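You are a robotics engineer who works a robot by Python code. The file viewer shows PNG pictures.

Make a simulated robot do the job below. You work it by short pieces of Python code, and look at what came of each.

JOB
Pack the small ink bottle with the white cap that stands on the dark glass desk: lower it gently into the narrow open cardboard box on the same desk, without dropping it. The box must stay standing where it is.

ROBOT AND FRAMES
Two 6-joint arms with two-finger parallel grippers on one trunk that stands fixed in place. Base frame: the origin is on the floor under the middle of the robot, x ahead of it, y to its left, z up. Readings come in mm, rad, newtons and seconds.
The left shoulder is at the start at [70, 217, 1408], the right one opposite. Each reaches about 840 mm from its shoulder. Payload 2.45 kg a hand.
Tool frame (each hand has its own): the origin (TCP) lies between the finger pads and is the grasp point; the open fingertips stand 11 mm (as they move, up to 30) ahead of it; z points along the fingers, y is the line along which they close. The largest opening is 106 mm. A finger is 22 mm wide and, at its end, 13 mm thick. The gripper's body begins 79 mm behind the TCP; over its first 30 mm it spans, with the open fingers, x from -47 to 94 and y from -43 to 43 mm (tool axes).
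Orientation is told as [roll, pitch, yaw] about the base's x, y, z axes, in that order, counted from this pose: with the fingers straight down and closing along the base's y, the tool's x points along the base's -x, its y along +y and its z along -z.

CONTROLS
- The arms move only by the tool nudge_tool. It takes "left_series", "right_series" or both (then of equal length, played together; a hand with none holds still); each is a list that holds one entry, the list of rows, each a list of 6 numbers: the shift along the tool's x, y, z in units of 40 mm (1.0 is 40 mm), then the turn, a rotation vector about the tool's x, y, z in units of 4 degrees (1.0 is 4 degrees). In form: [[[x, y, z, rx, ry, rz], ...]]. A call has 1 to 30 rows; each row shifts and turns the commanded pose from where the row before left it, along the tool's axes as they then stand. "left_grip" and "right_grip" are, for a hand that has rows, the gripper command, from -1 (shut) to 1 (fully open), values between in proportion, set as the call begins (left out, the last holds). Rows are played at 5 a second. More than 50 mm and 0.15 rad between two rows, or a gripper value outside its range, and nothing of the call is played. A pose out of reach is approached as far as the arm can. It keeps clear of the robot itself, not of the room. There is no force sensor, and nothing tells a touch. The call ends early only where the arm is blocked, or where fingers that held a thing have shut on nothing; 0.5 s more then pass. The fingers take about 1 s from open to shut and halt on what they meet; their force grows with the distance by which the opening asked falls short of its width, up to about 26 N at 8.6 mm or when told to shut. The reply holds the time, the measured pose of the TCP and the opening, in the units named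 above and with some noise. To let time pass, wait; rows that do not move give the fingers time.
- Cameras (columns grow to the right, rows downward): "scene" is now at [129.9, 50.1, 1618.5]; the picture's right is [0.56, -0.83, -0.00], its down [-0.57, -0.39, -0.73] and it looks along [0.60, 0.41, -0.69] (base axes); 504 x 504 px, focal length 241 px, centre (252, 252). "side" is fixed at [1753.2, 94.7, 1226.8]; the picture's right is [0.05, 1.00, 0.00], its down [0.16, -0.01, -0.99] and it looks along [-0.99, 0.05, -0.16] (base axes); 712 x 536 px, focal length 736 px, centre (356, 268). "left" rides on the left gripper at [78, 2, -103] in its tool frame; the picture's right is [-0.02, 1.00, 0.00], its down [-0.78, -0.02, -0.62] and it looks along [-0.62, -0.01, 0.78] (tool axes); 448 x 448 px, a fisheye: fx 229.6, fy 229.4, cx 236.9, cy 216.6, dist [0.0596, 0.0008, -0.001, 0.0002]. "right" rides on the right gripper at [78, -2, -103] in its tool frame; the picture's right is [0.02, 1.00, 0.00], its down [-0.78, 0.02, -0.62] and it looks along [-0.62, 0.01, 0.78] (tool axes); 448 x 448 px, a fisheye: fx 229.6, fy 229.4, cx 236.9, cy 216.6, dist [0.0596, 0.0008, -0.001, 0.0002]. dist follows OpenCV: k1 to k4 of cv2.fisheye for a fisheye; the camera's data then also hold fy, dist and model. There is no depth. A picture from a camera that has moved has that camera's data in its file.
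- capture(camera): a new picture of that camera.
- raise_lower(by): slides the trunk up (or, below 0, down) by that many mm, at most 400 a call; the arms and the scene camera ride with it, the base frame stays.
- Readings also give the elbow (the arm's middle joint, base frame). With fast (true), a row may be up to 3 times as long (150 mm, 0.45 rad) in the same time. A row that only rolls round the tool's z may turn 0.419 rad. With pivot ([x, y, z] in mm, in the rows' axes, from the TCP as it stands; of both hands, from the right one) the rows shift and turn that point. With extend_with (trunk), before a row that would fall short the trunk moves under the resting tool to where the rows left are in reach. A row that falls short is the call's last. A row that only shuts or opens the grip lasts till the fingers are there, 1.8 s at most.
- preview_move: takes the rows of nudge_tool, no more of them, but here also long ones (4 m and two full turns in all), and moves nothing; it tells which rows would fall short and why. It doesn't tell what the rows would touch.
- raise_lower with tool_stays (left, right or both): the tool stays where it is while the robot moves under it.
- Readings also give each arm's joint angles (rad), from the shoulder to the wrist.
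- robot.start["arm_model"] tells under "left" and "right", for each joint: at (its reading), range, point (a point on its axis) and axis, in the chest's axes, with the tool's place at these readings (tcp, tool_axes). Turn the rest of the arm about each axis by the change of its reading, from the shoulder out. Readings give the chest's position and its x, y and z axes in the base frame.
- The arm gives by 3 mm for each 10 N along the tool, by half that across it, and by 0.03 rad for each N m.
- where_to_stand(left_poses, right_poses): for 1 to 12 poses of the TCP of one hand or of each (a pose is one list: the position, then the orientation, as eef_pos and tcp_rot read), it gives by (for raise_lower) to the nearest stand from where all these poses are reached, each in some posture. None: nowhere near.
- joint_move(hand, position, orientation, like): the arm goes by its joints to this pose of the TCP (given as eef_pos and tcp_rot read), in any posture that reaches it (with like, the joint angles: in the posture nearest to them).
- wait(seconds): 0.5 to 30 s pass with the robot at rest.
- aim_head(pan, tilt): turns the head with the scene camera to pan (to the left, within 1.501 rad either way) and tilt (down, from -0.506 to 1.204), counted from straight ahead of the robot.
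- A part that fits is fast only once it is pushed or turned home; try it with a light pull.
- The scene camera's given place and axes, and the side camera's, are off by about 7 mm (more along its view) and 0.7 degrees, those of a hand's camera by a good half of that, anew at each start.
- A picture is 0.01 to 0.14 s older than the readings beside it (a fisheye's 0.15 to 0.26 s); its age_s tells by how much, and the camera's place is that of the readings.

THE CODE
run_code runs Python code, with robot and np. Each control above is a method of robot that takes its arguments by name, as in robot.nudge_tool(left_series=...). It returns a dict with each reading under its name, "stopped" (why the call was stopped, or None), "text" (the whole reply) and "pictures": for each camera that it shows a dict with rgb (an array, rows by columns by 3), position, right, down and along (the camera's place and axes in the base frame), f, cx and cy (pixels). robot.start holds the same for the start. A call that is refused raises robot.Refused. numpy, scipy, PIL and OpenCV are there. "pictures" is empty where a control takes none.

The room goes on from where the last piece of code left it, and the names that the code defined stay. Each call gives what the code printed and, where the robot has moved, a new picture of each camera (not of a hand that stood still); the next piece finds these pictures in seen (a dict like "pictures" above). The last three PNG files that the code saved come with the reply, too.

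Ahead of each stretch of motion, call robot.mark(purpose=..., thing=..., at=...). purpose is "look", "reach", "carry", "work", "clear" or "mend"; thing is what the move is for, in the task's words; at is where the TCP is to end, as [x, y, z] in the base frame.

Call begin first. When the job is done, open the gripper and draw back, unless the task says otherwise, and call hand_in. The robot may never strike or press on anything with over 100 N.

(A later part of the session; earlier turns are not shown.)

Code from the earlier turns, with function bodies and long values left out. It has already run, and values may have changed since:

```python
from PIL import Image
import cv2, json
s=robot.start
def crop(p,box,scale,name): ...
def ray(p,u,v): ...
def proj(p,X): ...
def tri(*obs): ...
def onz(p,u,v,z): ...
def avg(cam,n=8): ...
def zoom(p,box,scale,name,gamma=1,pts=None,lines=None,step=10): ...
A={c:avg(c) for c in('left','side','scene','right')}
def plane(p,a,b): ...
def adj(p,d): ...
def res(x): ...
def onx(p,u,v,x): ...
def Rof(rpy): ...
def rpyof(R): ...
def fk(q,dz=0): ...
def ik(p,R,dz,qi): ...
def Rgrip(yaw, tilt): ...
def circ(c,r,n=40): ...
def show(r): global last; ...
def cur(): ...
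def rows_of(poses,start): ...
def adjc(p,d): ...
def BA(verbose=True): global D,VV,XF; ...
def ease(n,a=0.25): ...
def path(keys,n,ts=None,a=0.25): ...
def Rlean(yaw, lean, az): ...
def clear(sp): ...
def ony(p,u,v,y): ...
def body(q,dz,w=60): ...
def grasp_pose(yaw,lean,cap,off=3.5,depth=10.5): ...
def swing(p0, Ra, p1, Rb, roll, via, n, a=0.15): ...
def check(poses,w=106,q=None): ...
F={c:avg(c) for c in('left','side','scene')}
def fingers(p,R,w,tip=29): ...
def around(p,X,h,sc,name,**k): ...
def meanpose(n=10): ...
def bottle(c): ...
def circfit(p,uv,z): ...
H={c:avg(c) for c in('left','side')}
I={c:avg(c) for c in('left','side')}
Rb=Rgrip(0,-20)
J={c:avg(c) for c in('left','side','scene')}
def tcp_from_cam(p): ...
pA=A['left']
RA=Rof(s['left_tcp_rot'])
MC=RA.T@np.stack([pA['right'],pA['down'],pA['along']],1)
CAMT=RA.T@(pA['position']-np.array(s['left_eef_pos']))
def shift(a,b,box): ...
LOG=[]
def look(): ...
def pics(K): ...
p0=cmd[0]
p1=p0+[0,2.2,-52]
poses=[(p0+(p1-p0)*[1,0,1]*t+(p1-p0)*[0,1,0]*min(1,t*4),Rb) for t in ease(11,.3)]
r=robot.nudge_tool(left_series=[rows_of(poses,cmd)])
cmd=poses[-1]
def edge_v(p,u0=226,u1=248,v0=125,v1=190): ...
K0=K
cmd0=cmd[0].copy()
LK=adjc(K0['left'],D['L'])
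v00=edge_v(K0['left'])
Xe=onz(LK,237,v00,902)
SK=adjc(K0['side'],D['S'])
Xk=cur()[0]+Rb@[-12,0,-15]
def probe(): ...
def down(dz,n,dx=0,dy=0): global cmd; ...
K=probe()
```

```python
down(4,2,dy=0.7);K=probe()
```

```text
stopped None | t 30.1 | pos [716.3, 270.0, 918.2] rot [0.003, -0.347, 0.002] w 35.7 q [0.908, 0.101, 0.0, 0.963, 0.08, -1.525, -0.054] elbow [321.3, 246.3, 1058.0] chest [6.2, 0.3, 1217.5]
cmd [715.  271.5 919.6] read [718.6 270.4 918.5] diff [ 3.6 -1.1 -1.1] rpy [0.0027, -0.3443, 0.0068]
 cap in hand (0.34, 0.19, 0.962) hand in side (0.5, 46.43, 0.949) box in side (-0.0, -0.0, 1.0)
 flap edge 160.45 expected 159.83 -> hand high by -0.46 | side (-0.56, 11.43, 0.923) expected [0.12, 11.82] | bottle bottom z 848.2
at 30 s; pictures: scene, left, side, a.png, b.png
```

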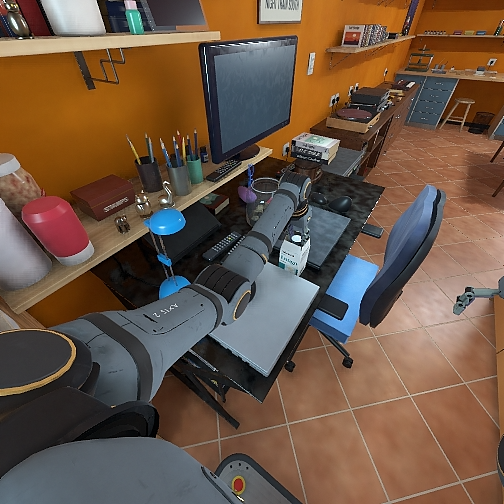

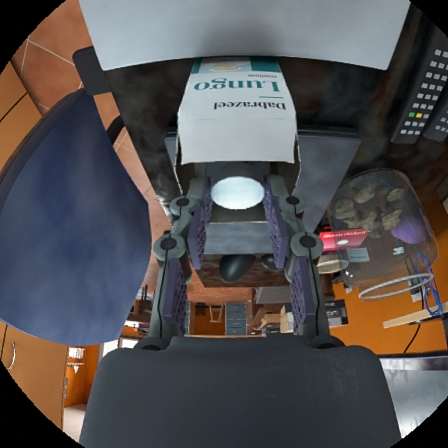

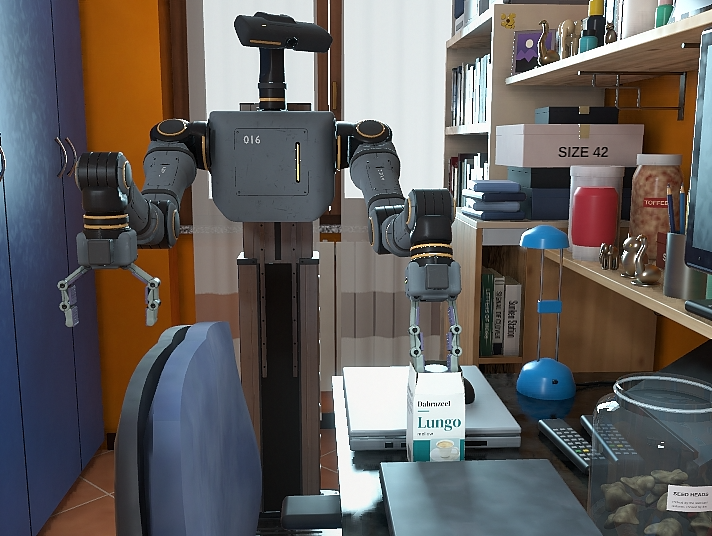

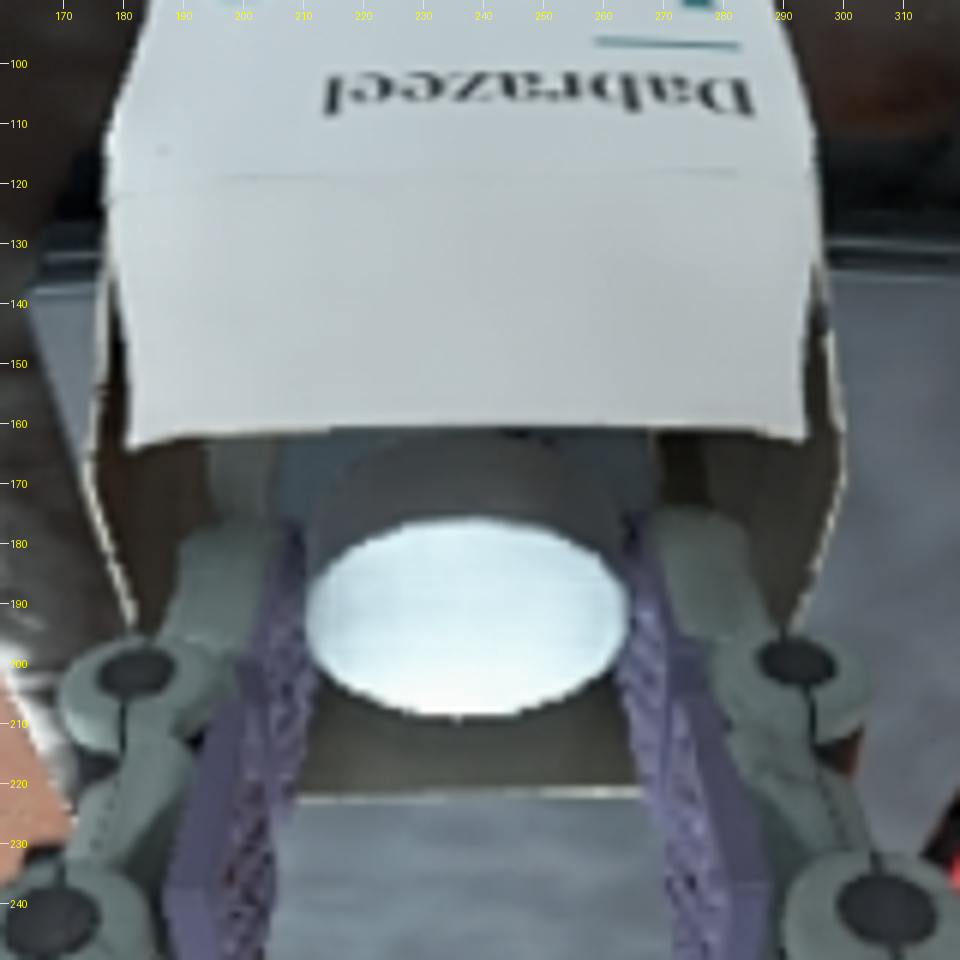

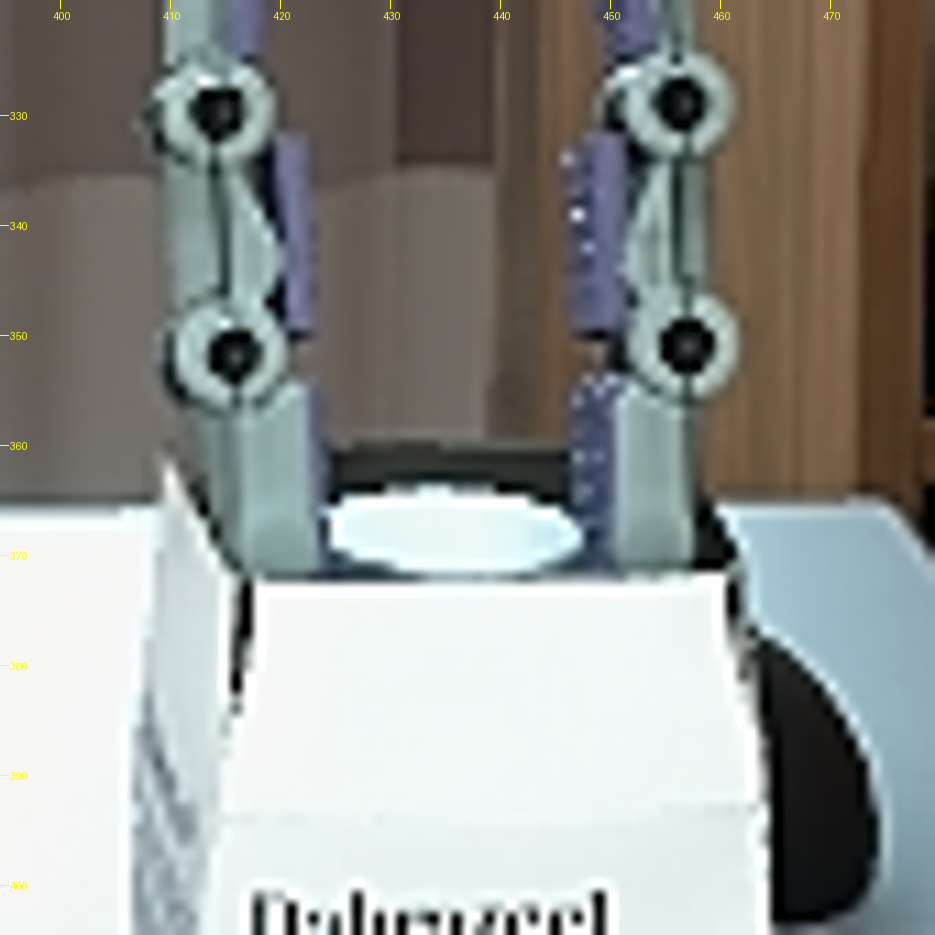

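```python
down(5,2,dy=0.2);K=probe()
```

```text
stopped None | t 30.8 | pos [716.4, 269.8, 916.4] rot [0.003, -0.347, 0.002] w 35.7 q [0.908, 0.103, 0.0, 0.955, 0.082, -1.513, -0.056] elbow [320.8, 245.7, 1056.9] chest [5.3, 1.0, 1216.7]
cmd [715.  271.7 914.6] read [716.6 270.8 917. ] diff [ 1.6 -0.9  2.4] rpy [0.0049, -0.3468, 0.0046]
 cap in hand (0.29, 0.25, 0.959) hand in side (0.6, 48.67, 0.955) box in side (0.0, -0.02, 1.0)
 flap edge 165.23 expected 166.76 -> hand high by 1.07 | side (-0.44, 13.6, 0.911) expected [0.19, 15.14] | bottle bottom z 843.2
at 31 s; pictures: scene, left, side, a.png, b.png
```

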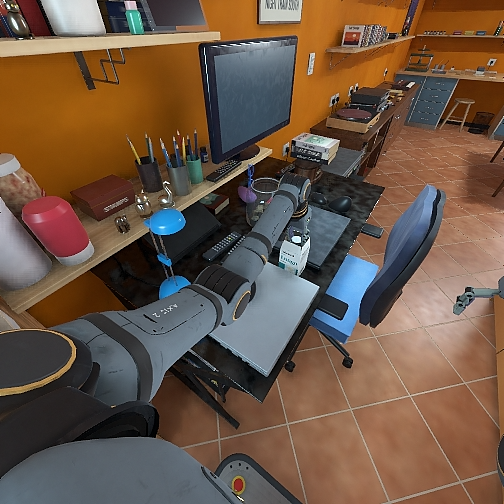

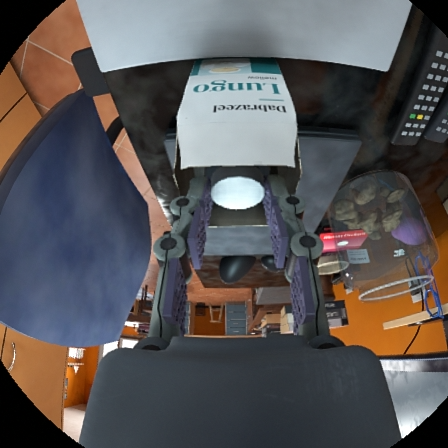

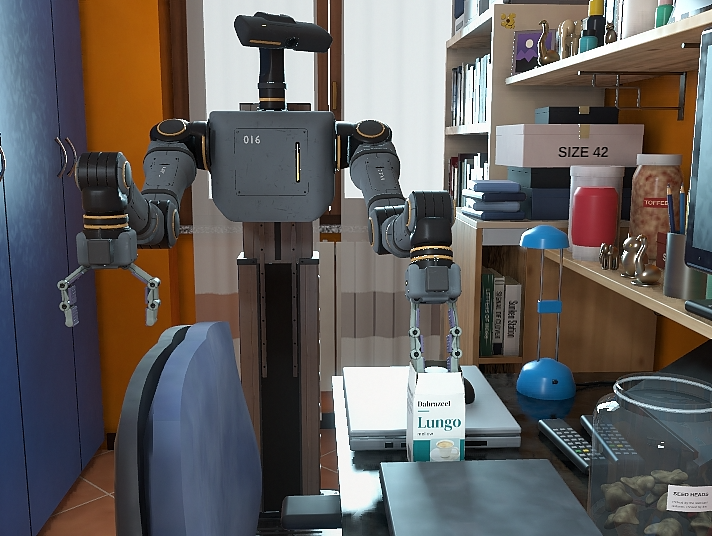

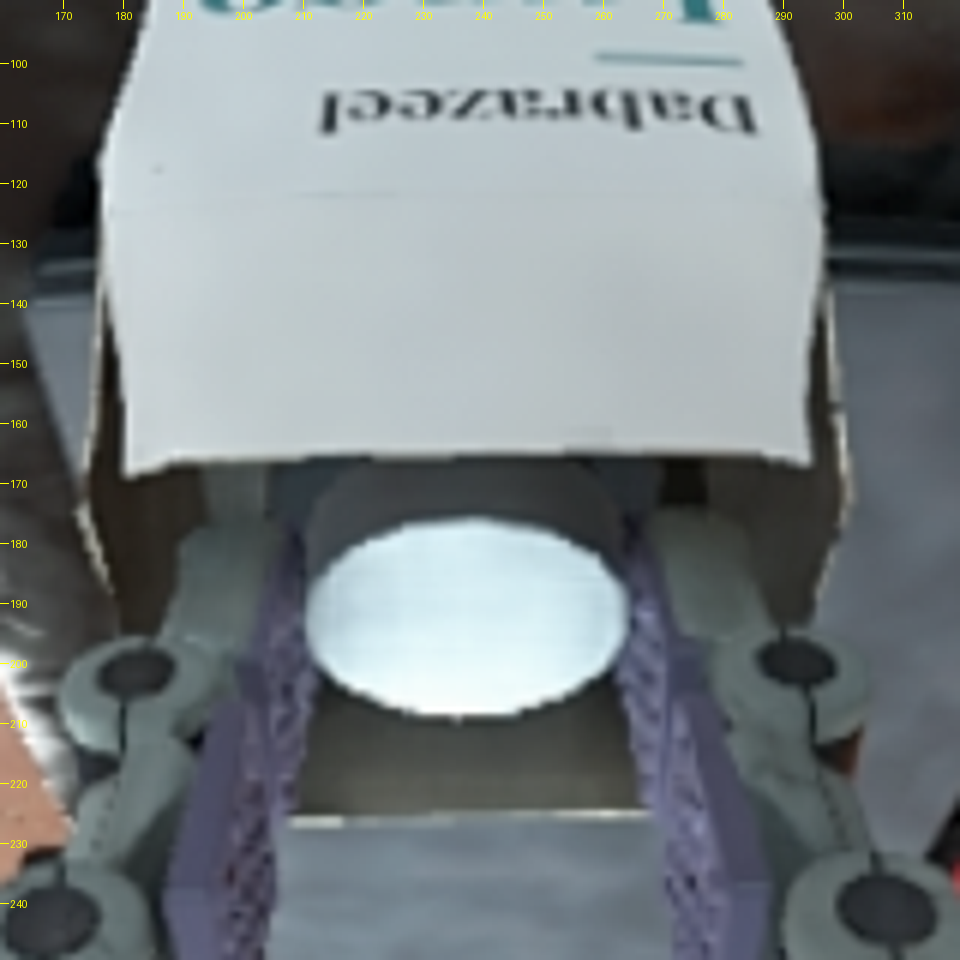

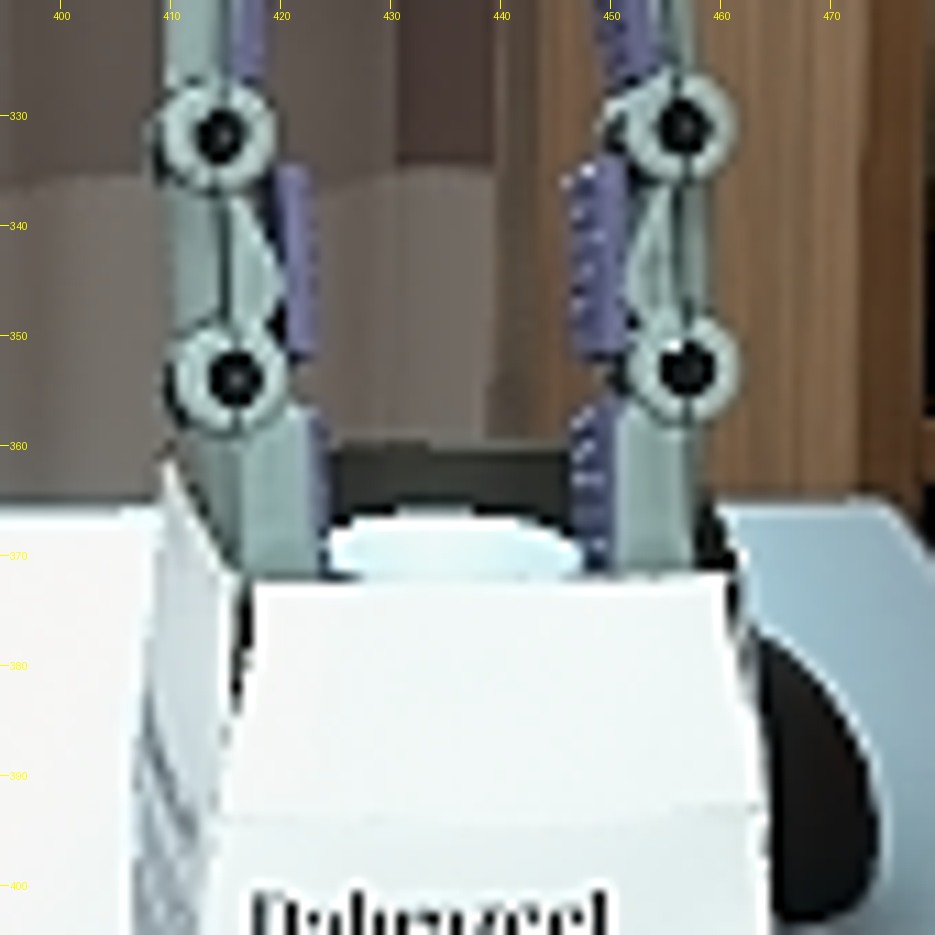

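```python
ims=[]
for i in(-3,-2,-1):
    d=np.abs(LOG[i][2]['side']['rgb'].astype(float)-LOG[i-1][2]['side']['rgb']).max(2)[340:470,395:480]
    ims.append((d*4).clip(0,255).astype(np.uint8))
Image.fromarray(np.hstack(ims)).resize((85*3*4,130*4),Image.NEAREST).save('a.png')
zoom(K['left'],(160,150,315,250),7,'b.png',0.6)
Cn=avg('scene');zoom(Cn,(270,205,325,265),14,'c.png',0.8)
```

```text
at 31 s; pictures: a.png, b.png, c.png
```

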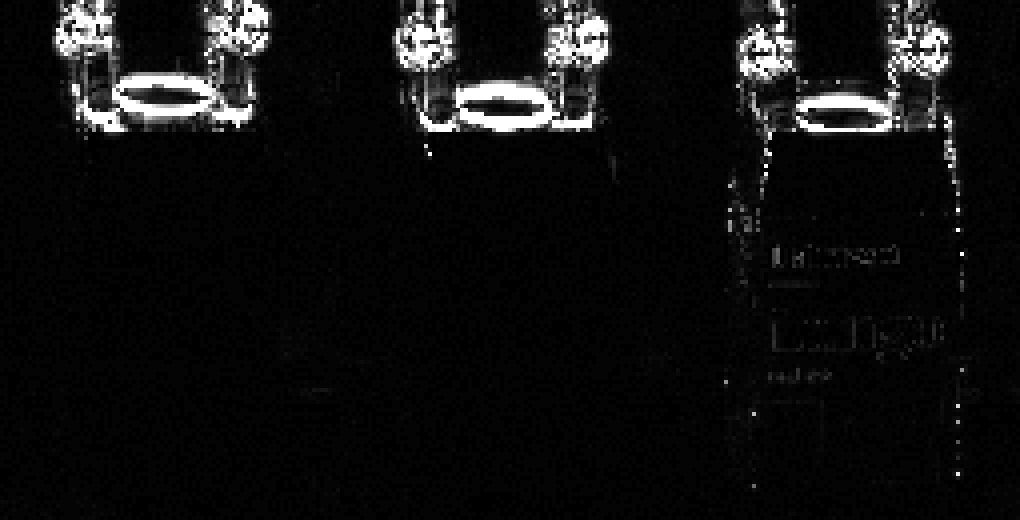

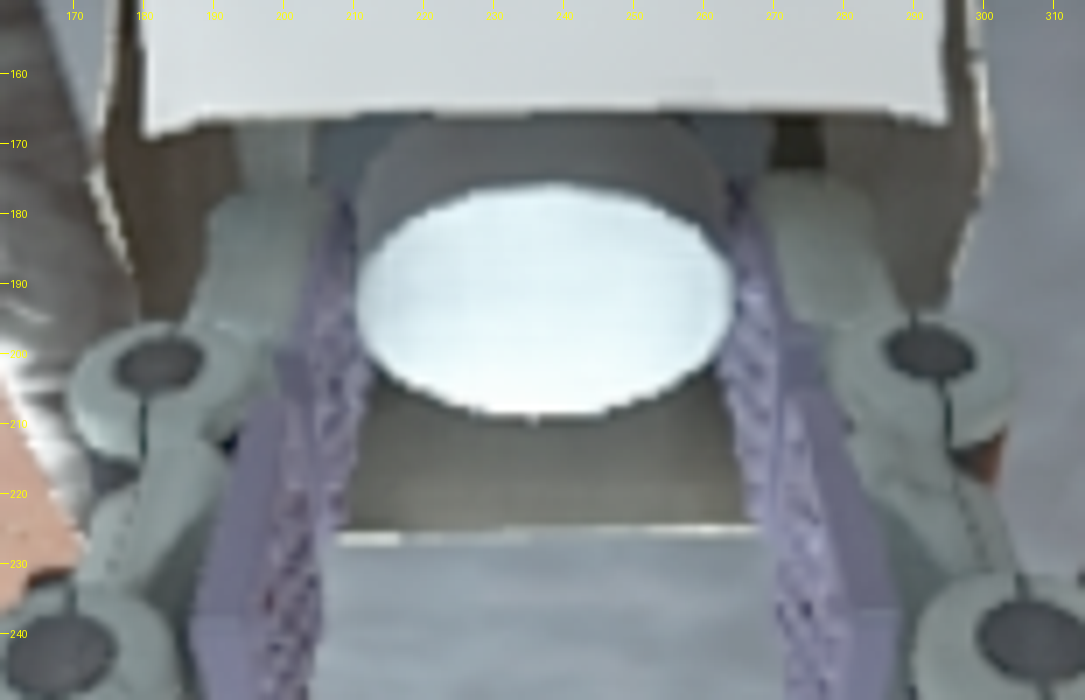

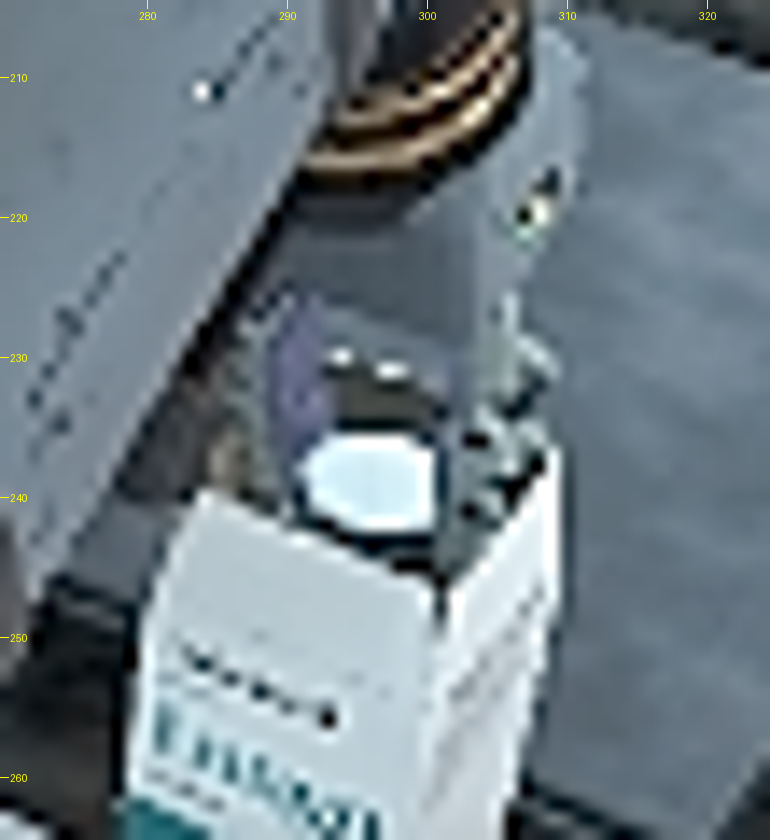

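```python
robot.mark(purpose='clear',thing='small ink bottle with the white cap',at=[715,272,916])
p0=cmd[0];poses=[(p0,Rb),(p0,Rb),(p0+[0,0,1.0],Rb)]
r=robot.nudge_tool(left_series=[rows_of(poses,cmd)],left_grip=-0.264);show(r);cmd=poses[-1]
K=probe()
```

```text
stopped None | t 31.8 | pos [716.5, 270.0, 915.5] rot [0.005, -0.347, 0.002] w 38.4 q [0.904, 0.103, 0.0, 0.958, 0.08, -1.515, -0.056] elbow [320.8, 245.7, 1056.9] chest [5.8, 1.3, 1216.7]
cmd [715.  271.7 915.6] read [718.5 270.8 915.8] diff [ 3.5 -0.9  0.2] rpy [0.0054, -0.3459, 0.0066]
 cap in hand (-1.18, 0.65, 0.955) hand in side (0.83, 49.56, 0.945) box in side (0.0, -0.04, 1.0)
 flap edge 167.34 expected 165.35 -> hand high by -1.41 | side (-0.32, 14.32, 0.809) expected [0.2, 14.47] | bottle bottom z 844.2
at 32 s; pictures: scene, side, a.png, b.png
```

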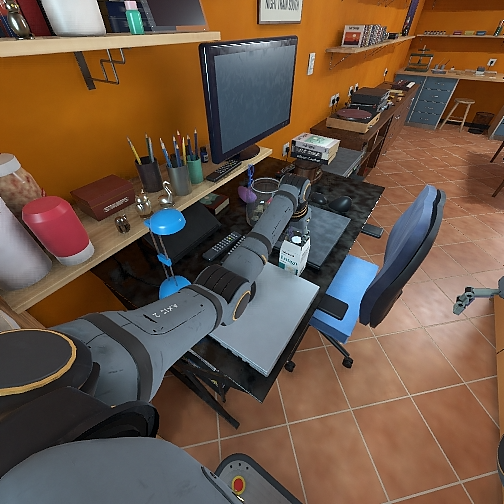

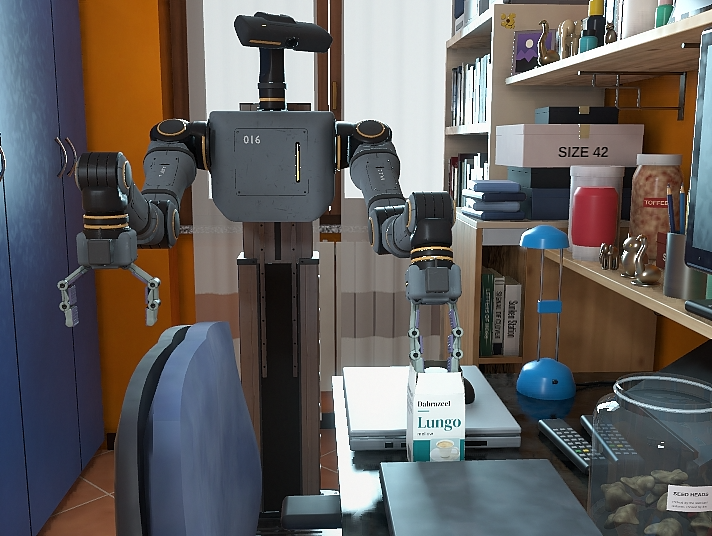

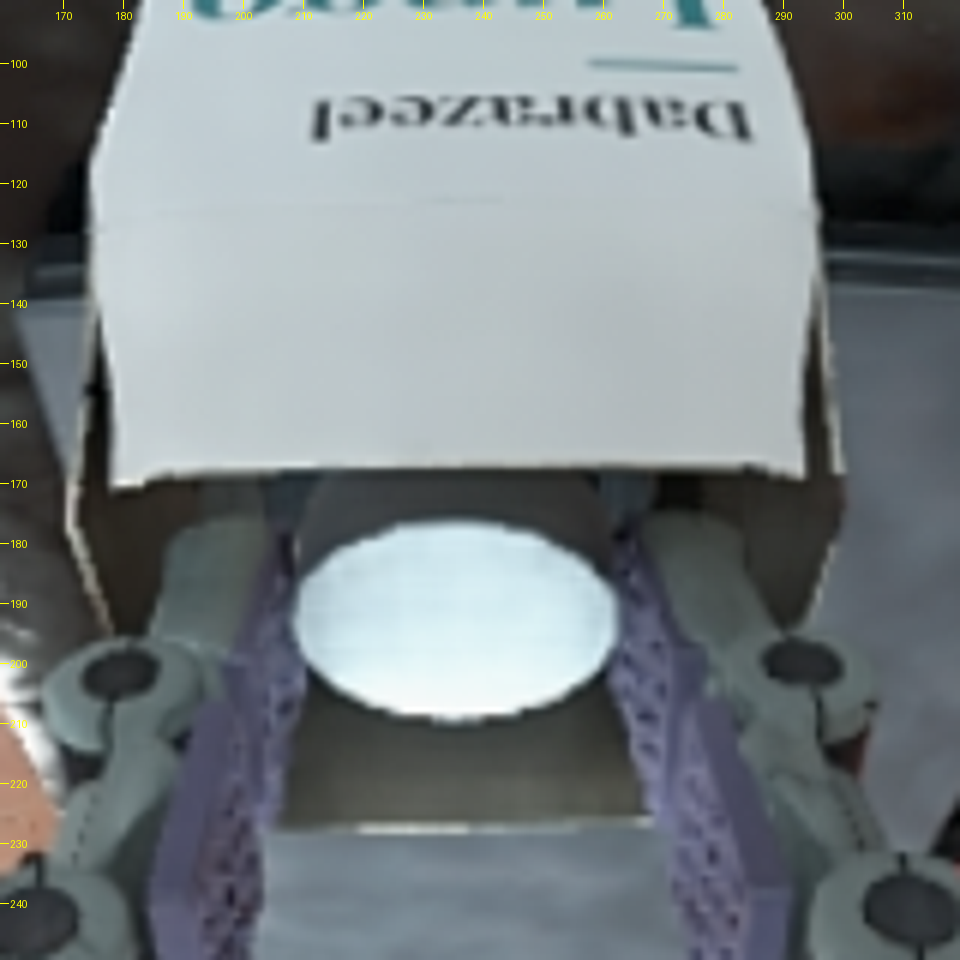

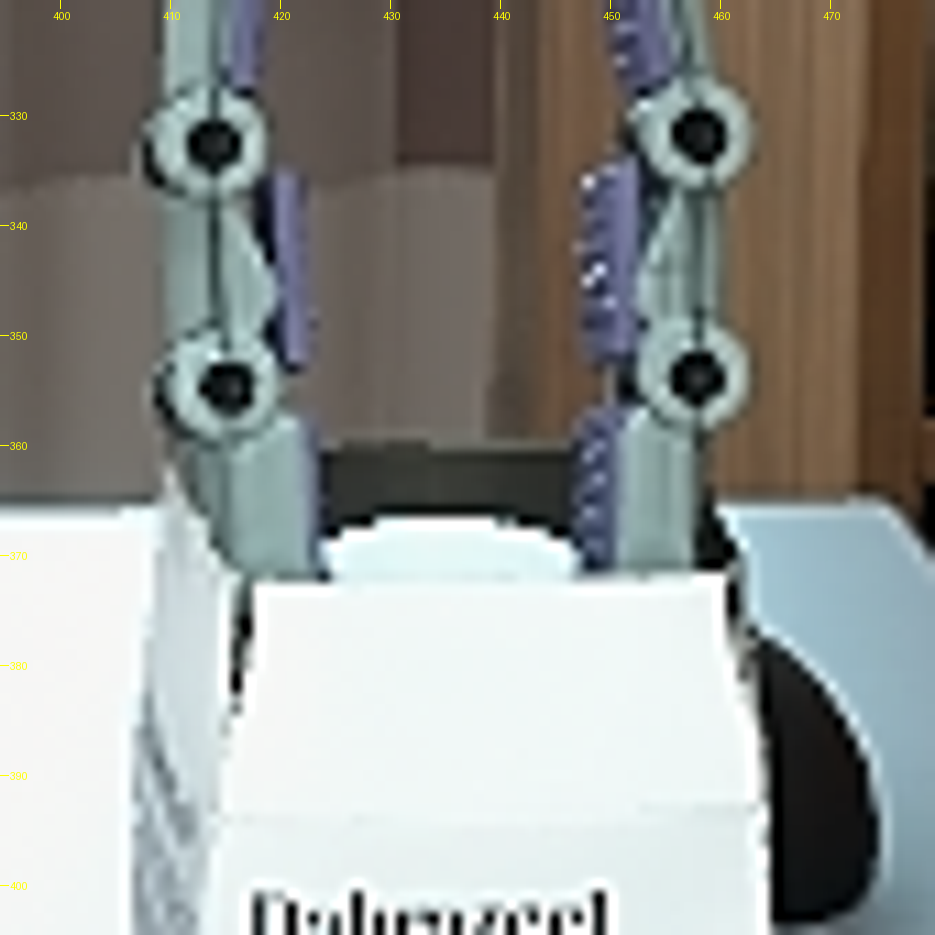

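```python
Ka,Kb=LOG[-2][2],LOG[-1][2]
zoom(Ka['left'],(160,155,315,250),7,'t1.png',0.6);zoom(Kb['left'],(160,155,315,250),7,'t2.png',0.6)
a=np.vstack([np.array(Image.open(f)) for f in('t1.png','t2.png')])
zoom(Ka['side'],(403,342,470,380),15,'t1.png',.9);zoom(Kb['side'],(403,342,470,380),15,'t2.png',.9)
b=np.vstack([np.array(Image.open(f)) for f in('t1.png','t2.png')])
Cm=avg('scene');zoom(Cm,(270,205,325,265),14,'c.png',0.8)
Image.fromarray(a).save('a.png');Image.fromarray(b).save('b.png')
for nm,bx in {'L knuckle':(172,195,194,212),'R knuckle':(282,193,303,210),'L tip':(186,172,208,190),'R tip':(266,172,288,190),'L 2nd':(154,232,184,256),'R 2nd':(292,230,322,254),'cap':(218,172,256,214),'far flap':(215,218,260,234),'text':(210,98,290,116)}.items(): print(nm,shift(Ka['left'],Kb['left'],bx))
print('cap scene',shift(Cn,Cm,(290,233,302,245)))
```

```text
L knuckle (-2.48, 0.12, 0.983)
R knuckle (0.81, 0.07, 0.95)
L tip (-4.64, 9.24, 0.91)
R tip (-0.17, 0.39, 0.982)
L 2nd (-2.73, 0.4, 0.955)
R 2nd (3.48, -0.09, 0.907)
cap (-1.59, 0.42, 0.997)
far flap (-10.81, 63.63, 0.919)
text (-1.15, 1.13, 0.992)
cap scene (0.08, 0.25, 0.987)
at 32 s; pictures: c.png, a.png, b.png
```

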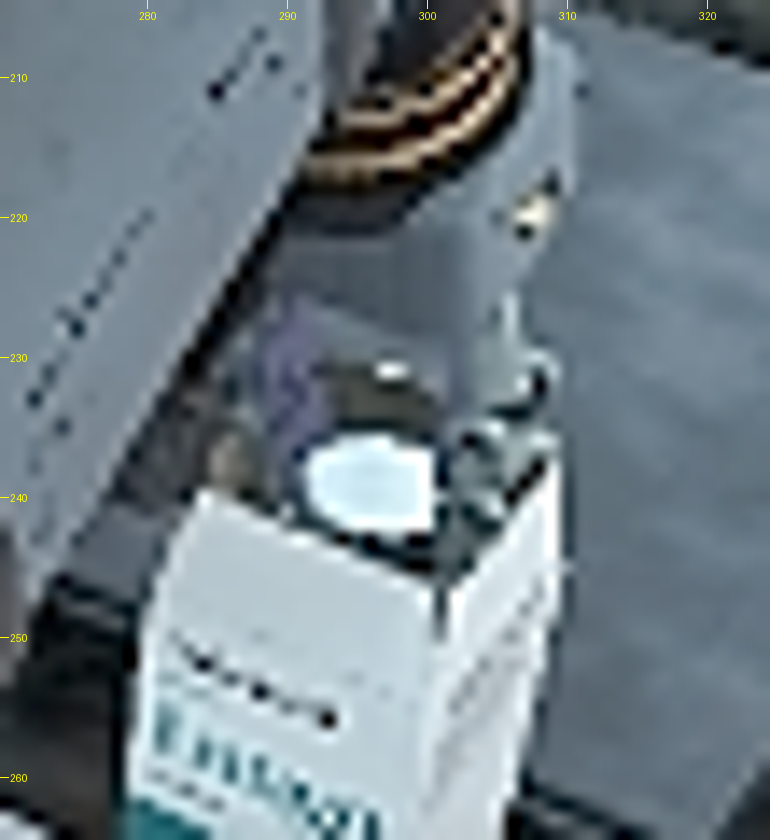

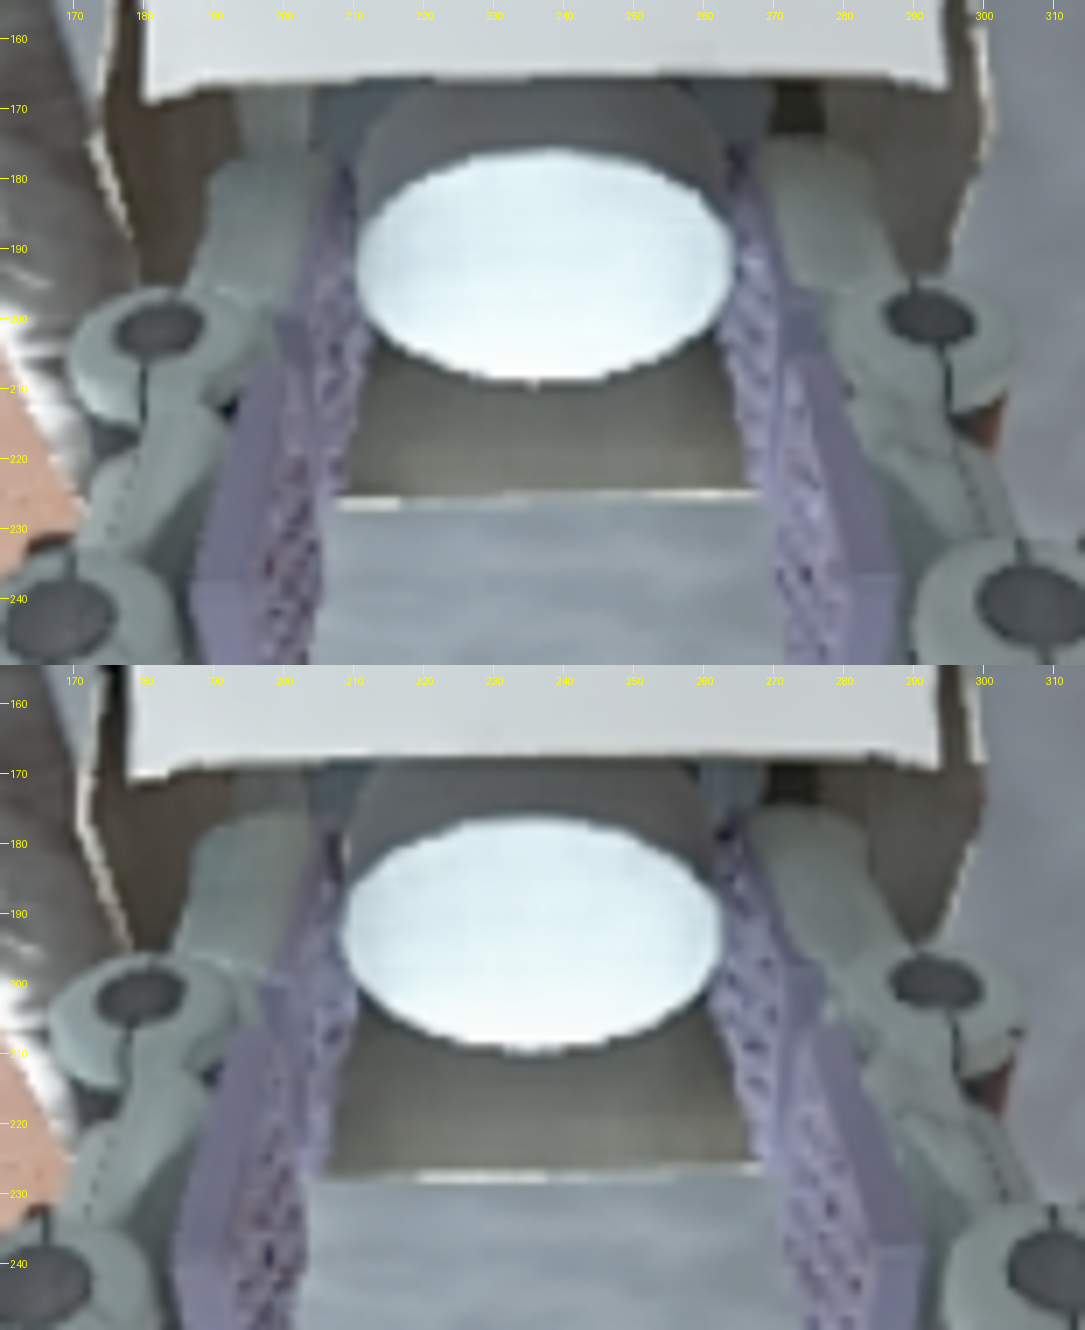

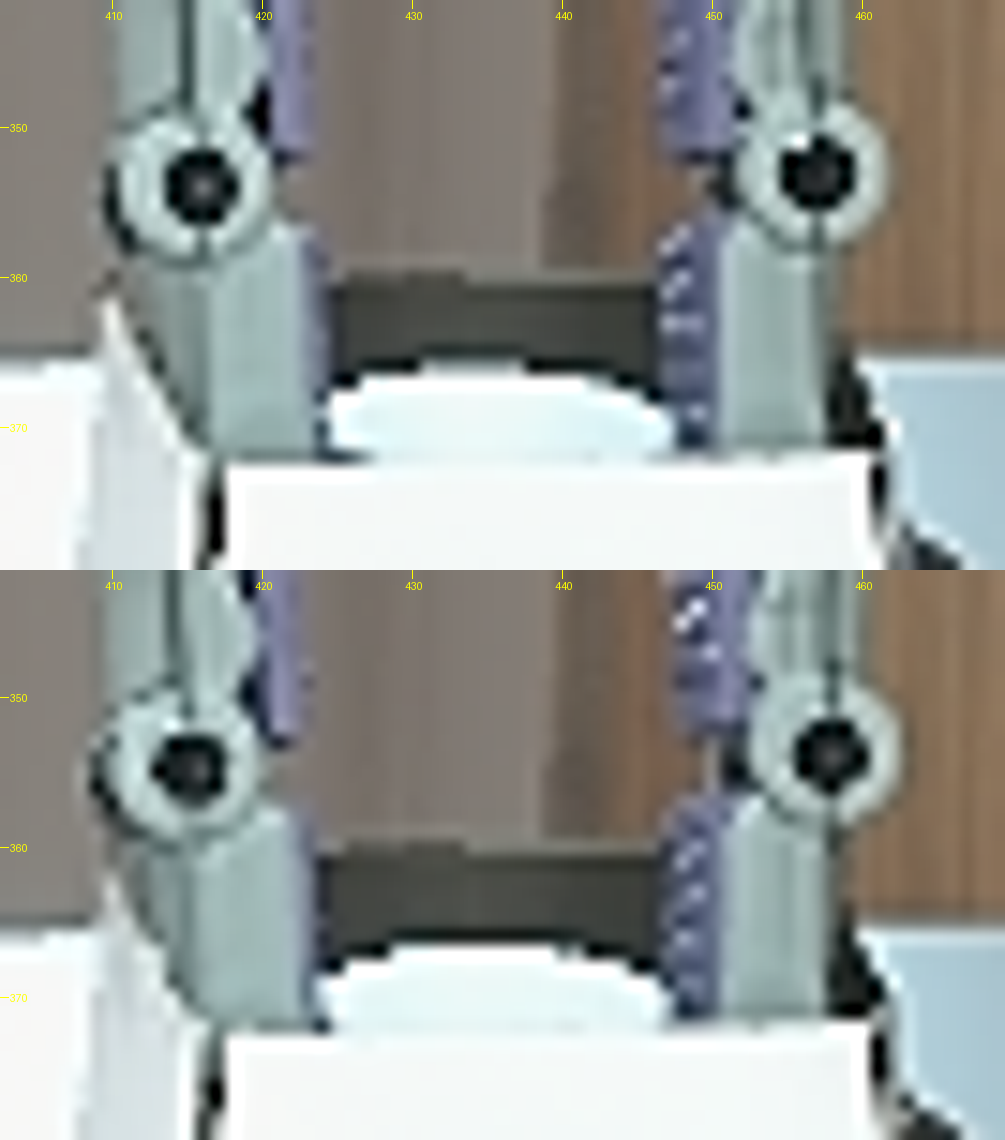

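```python
robot.mark(purpose='clear',thing='small ink bottle with the white cap',at=[715,272,919])
down(-3.5,1,dy=0.2);K=probe()
print('cap',shift(Kb['left'],K['left'],(218,172,256,214)),'text',shift(Kb['left'],K['left'],(210,98,290,116)))
```

```text
stopped None | t 32.5 | pos [716.4, 270.0, 916.9] rot [0.005, -0.344, 0.004] w 38.0 q [0.904, 0.103, 0.0, 0.965, 0.082, -1.524, -0.056] elbow [320.2, 247.8, 1056.6] chest [6.0, 0.5, 1217.1]
cmd [715.  271.9 919.1] read [717.5 271.  915.8] diff [ 2.5 -0.9 -3.3] rpy [0.0013, -0.3433, 0.0083]
 cap in hand (-0.8, 0.59, 0.957) hand in side (0.88, 48.62, 0.941) box in side (-0.0, -1.03, 0.999)
 flap edge 167.18 expected 160.52 -> hand high by -4.89 | side (-0.35, 13.4, 0.834) expected [0.39, 12.15] | bottle bottom z 847.7
cap (0.35, -0.05, 0.999) text (0.32, 0.17, 0.995)
at 33 s; pictures: scene, side, a.png, b.png
```

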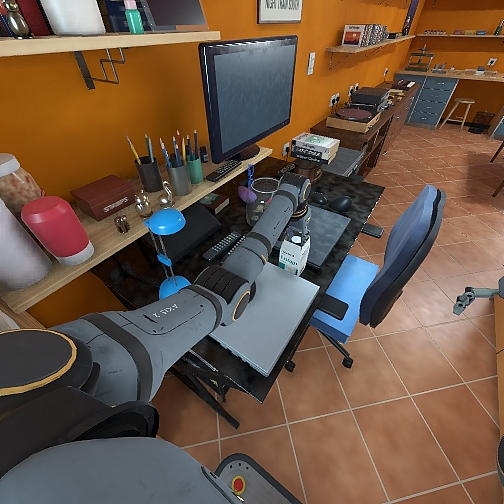

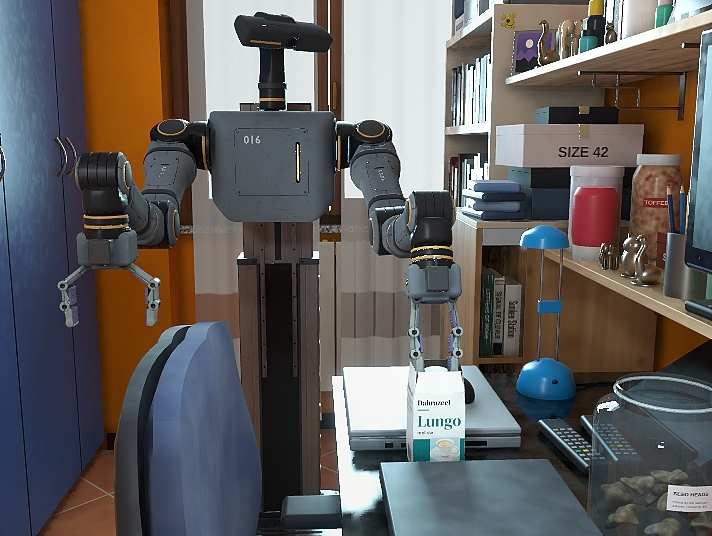

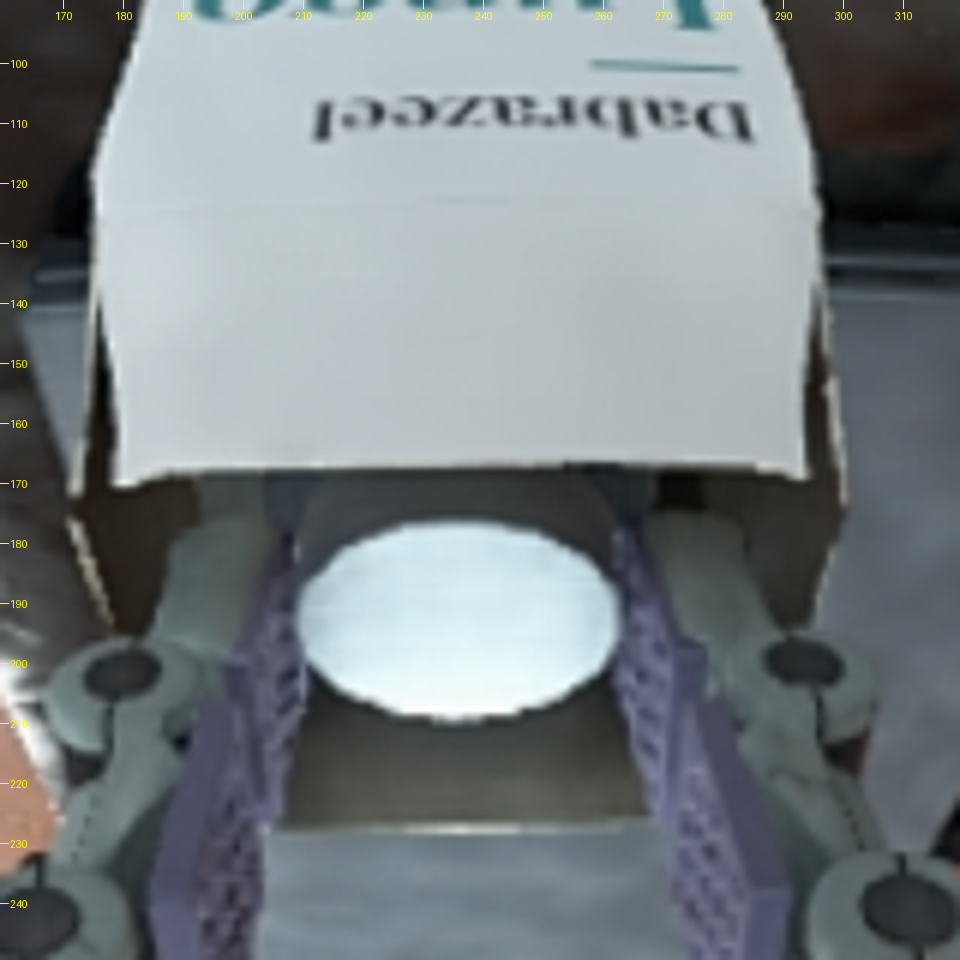

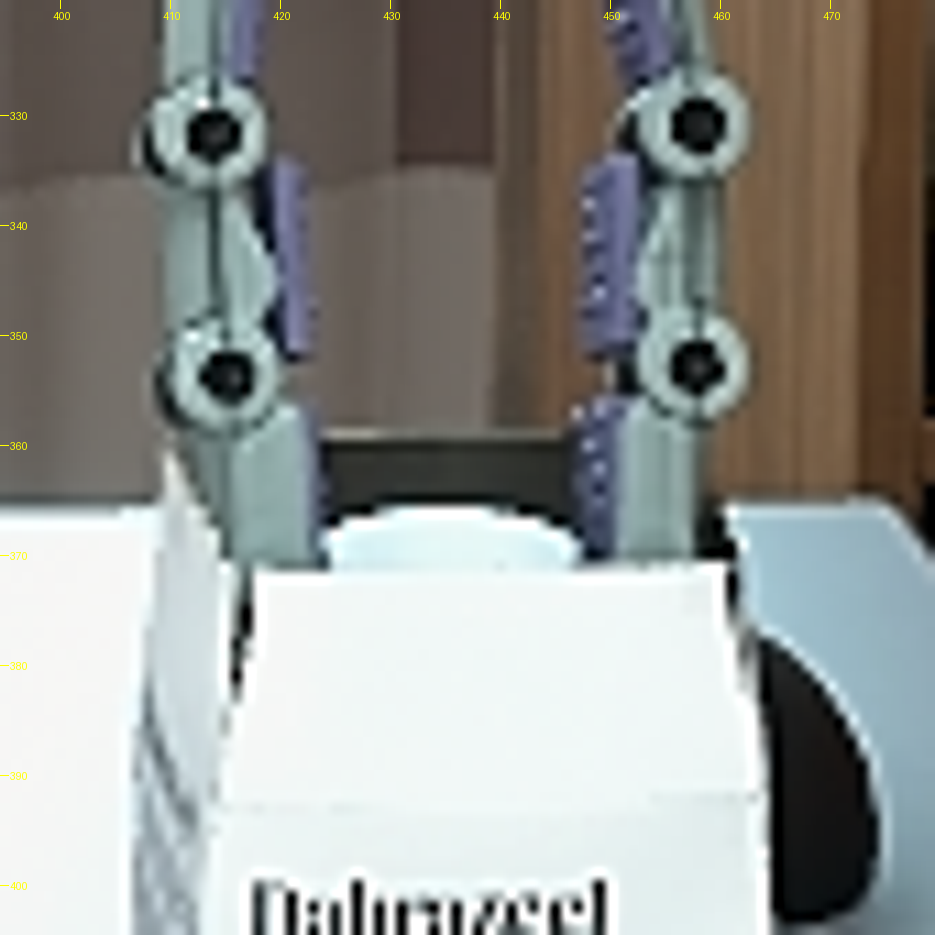

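```python
TC=dict(A['left']);TC['position']=np.array([78,2,-103.]);TC['right'],TC['down'],TC['along']=MC.T;TC=adjc(TC,D['L'])
def centroid(p,u,v,ru,rv):
    g=cv2.resize(p['rgb'].astype(np.float32).mean(2),None,fx=4,fy=4,interpolation=cv2.INTER_CUBIC)
    for _ in range(4):
        U,Vv=np.meshgrid((np.arange(g.shape[1])+.5)/4-.5,(np.arange(g.shape[0])+.5)/4-.5)
        e=((U-u)/ru)**2+((Vv-v)/rv)**2
        lo=np.median(g[e<.25]);hi=np.median(g[(e>.8)&(e<1)]);m=(e<1)&(g<(lo+hi)/2)
        m=cv2.morphologyEx(m.astype(np.uint8),cv2.MORPH_OPEN,np.ones((9,9),np.uint8))>0
        u,v=U[m].mean(),Vv[m].mean()
    return u,v
def knuckles(nm,p,w):
    out=[]
    for (k,v,ru,rv) in((1.87,202,9,6),(2.3,242,11,9)):
        h=(w+23.5)*k/2
        a=onx(TC,*centroid(p,237-h,v+1,ru,rv),12.5);b=onx(TC,*centroid(p,237+h,v-1,ru,rv),12.5)
        out+=[(round(a[1]+w/2,2),round(b[1]-w/2,2),round(b[1]-a[1],2))]
    print(nm,w,[tuple(map(float,o)) for o in out])
for nm,p,w in(('free F',F['left'],52.5),('free H',H['left'],52.5),('grip I',I['left'],35.7),('grip J',J['left'],35.7),('848',LOG[-4][2]['left'],35.7),('touch',Ka['left'],35.7),('open',Kb['left'],38.4),('lift',K['left'],38.0)): knuckles(nm,p,w)
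def prof(p,v0,v1): return p['rgb'][v0:v1].astype(float).mean((0,2))
def cross(g,a,b):
    t=(g[a]+g[b])/2;st=1 if b>a else -1
    for i in range(a,b,st):
        if (g[i]-t)*(g[i+st]-t)<=0: return i+st*(t-g[i])/(g[i+st]-g[i])
for nm,p in(('H',H['left']),('J',J['left']),('touch',Ka['left']),('open',Kb['left']),('lift',K['left'])):
    g=prof(p,191,195) if nm!='H' else prof(p,188,192);o=3 if nm=='H' else 0
    a,b=cross(g,214+o,205+o),cross(g,258+o,268+o);print(nm,round(a,2),round(b,2),round(b-a,2),'mm',round(onx(TC,b,193,1.7)[1]-onx(TC,a,193,1.7)[1],2))
zoom(K['left'],(195,165,280,215),13,'a.png',0.5)
zoom(Ka['left'],(195,165,280,215),13,'b.png',0.5)
```

```text
free F 52.5 [(-12.71, 12.84, 78.05), (-13.66, 13.67, 79.83)]
free H 52.5 [(-12.81, 12.79, 78.1), (-13.67, 13.7, 79.87)]
grip I 35.7 [(-12.34, 12.51, 60.56), (-13.23, 13.23, 62.16)]
grip J 35.7 [(-12.23, 12.63, 60.57), (-13.08, 13.31, 62.08)]
848 35.7 [(-12.24, 12.63, 60.57), (-13.09, 13.27, 62.06)]
touch 35.7 [(-12.23, 12.64, 60.56), (-13.07, 13.25, 62.02)]
open 38.4 [(-12.32, 11.79, 62.5), (-13.21, 13.83, 65.44)]
lift 38.0 [(-12.39, 12.13, 62.52), (-13.35, 13.88, 65.23)]
H 212.86 267.26 54.39 mm 35.77
J 210.75 263.15 52.41 mm 34.48
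touch 210.71 263.28 52.57 mm 34.59
open 208.79 262.06 53.26 mm 35.07
lift 209.54 262.12 52.58 mm 34.61
at 33 s; pictures: a.png, b.png
```

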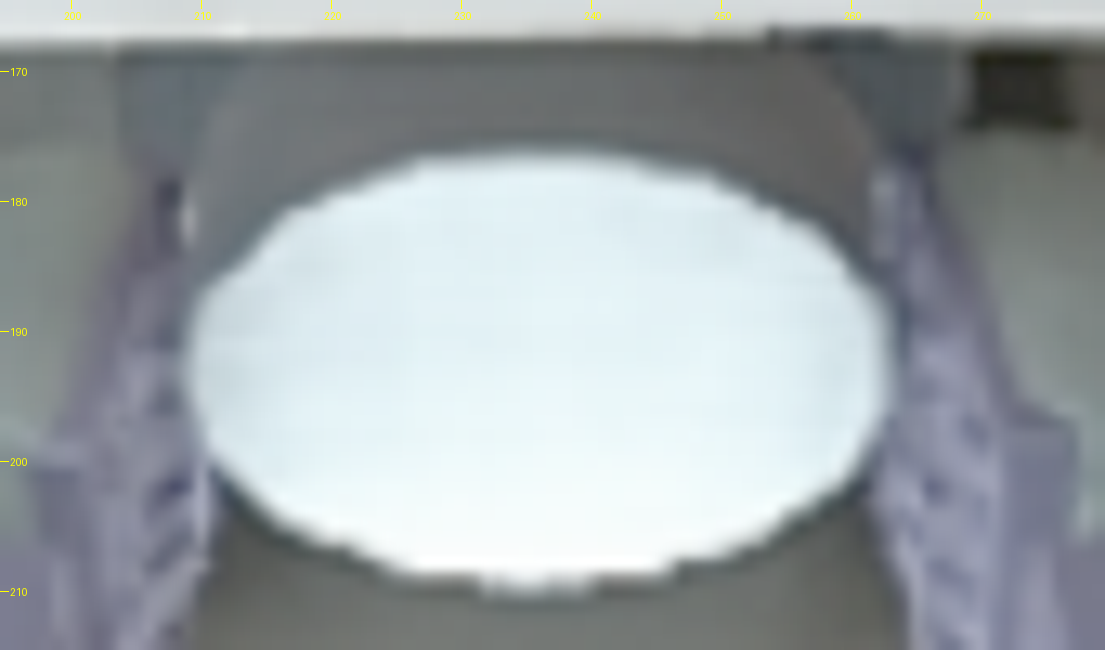

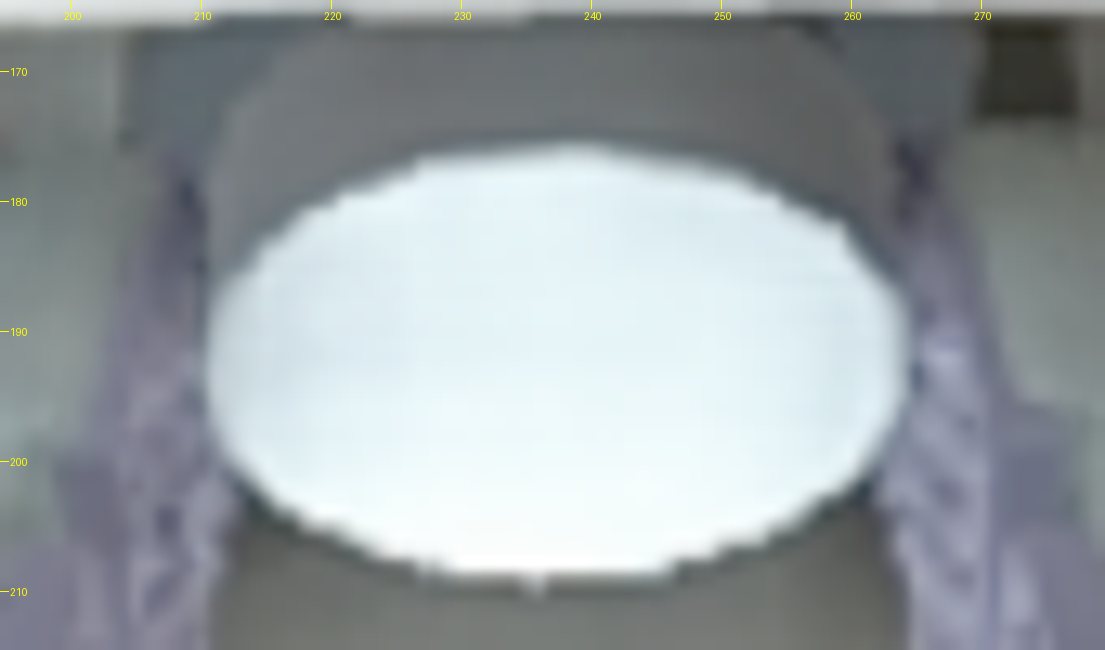

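```python
robot.mark(purpose='mend',thing='narrow open cardboard box',at=[715,272,916])
down(3.5,2,dy=-0.2)
r=robot.nudge_tool(left_series=[[[0.]*6]*2],left_grip=35.95/53-1);show(r)
K=probe();Kc=K;knuckles('now',K['left'],last['left_gripper_width'])
print('cap',shift(Kb['left'],K['left'],(218,172,256,214)),'text',shift(Kb['left'],K['left'],(210,98,290,116)))
```

```text
stopped None | t 33.1 | pos [717.3, 269.8, 916.0] rot [0.005, -0.344, 0.004] w 38.0 q [0.908, 0.103, 0.0, 0.953, 0.082, -1.515, -0.056] elbow [325.9, 247.7, 1057.5] chest [5.9, 0.5, 1217.2]
stopped None | t 34.2 | pos [717.3, 269.9, 916.3] rot [0.006, -0.344, 0.004] w 35.6 q [0.909, 0.103, 0.0, 0.951, 0.08, -1.515, -0.056] elbow [325.9, 247.7, 1057.5] chest [5.6, 0.2, 1217.2]
cmd [715.  271.7 915.6] read [716.6 270.9 916.2] diff [ 1.7 -0.8  0.5] rpy [0.006, -0.3438, 0.0035]
 cap in hand (0.28, 0.24, 0.956) hand in side (0.87, 49.37, 0.941) box in side (0.35, -0.1, 0.989)
 flap edge 166.79 expected 165.35 -> hand high by -1.02 | side (-0.15, 14.23, 0.914) expected [0.2, 14.47] | bottle bottom z 844.2
now 35.6 [(-12.61, 12.92, 61.14), (-13.45, 13.67, 62.72)]
cap (1.51, -0.43, 0.997) text (1.01, -0.07, 0.997)
at 34 s; pictures: scene, side, a.png, b.png
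```

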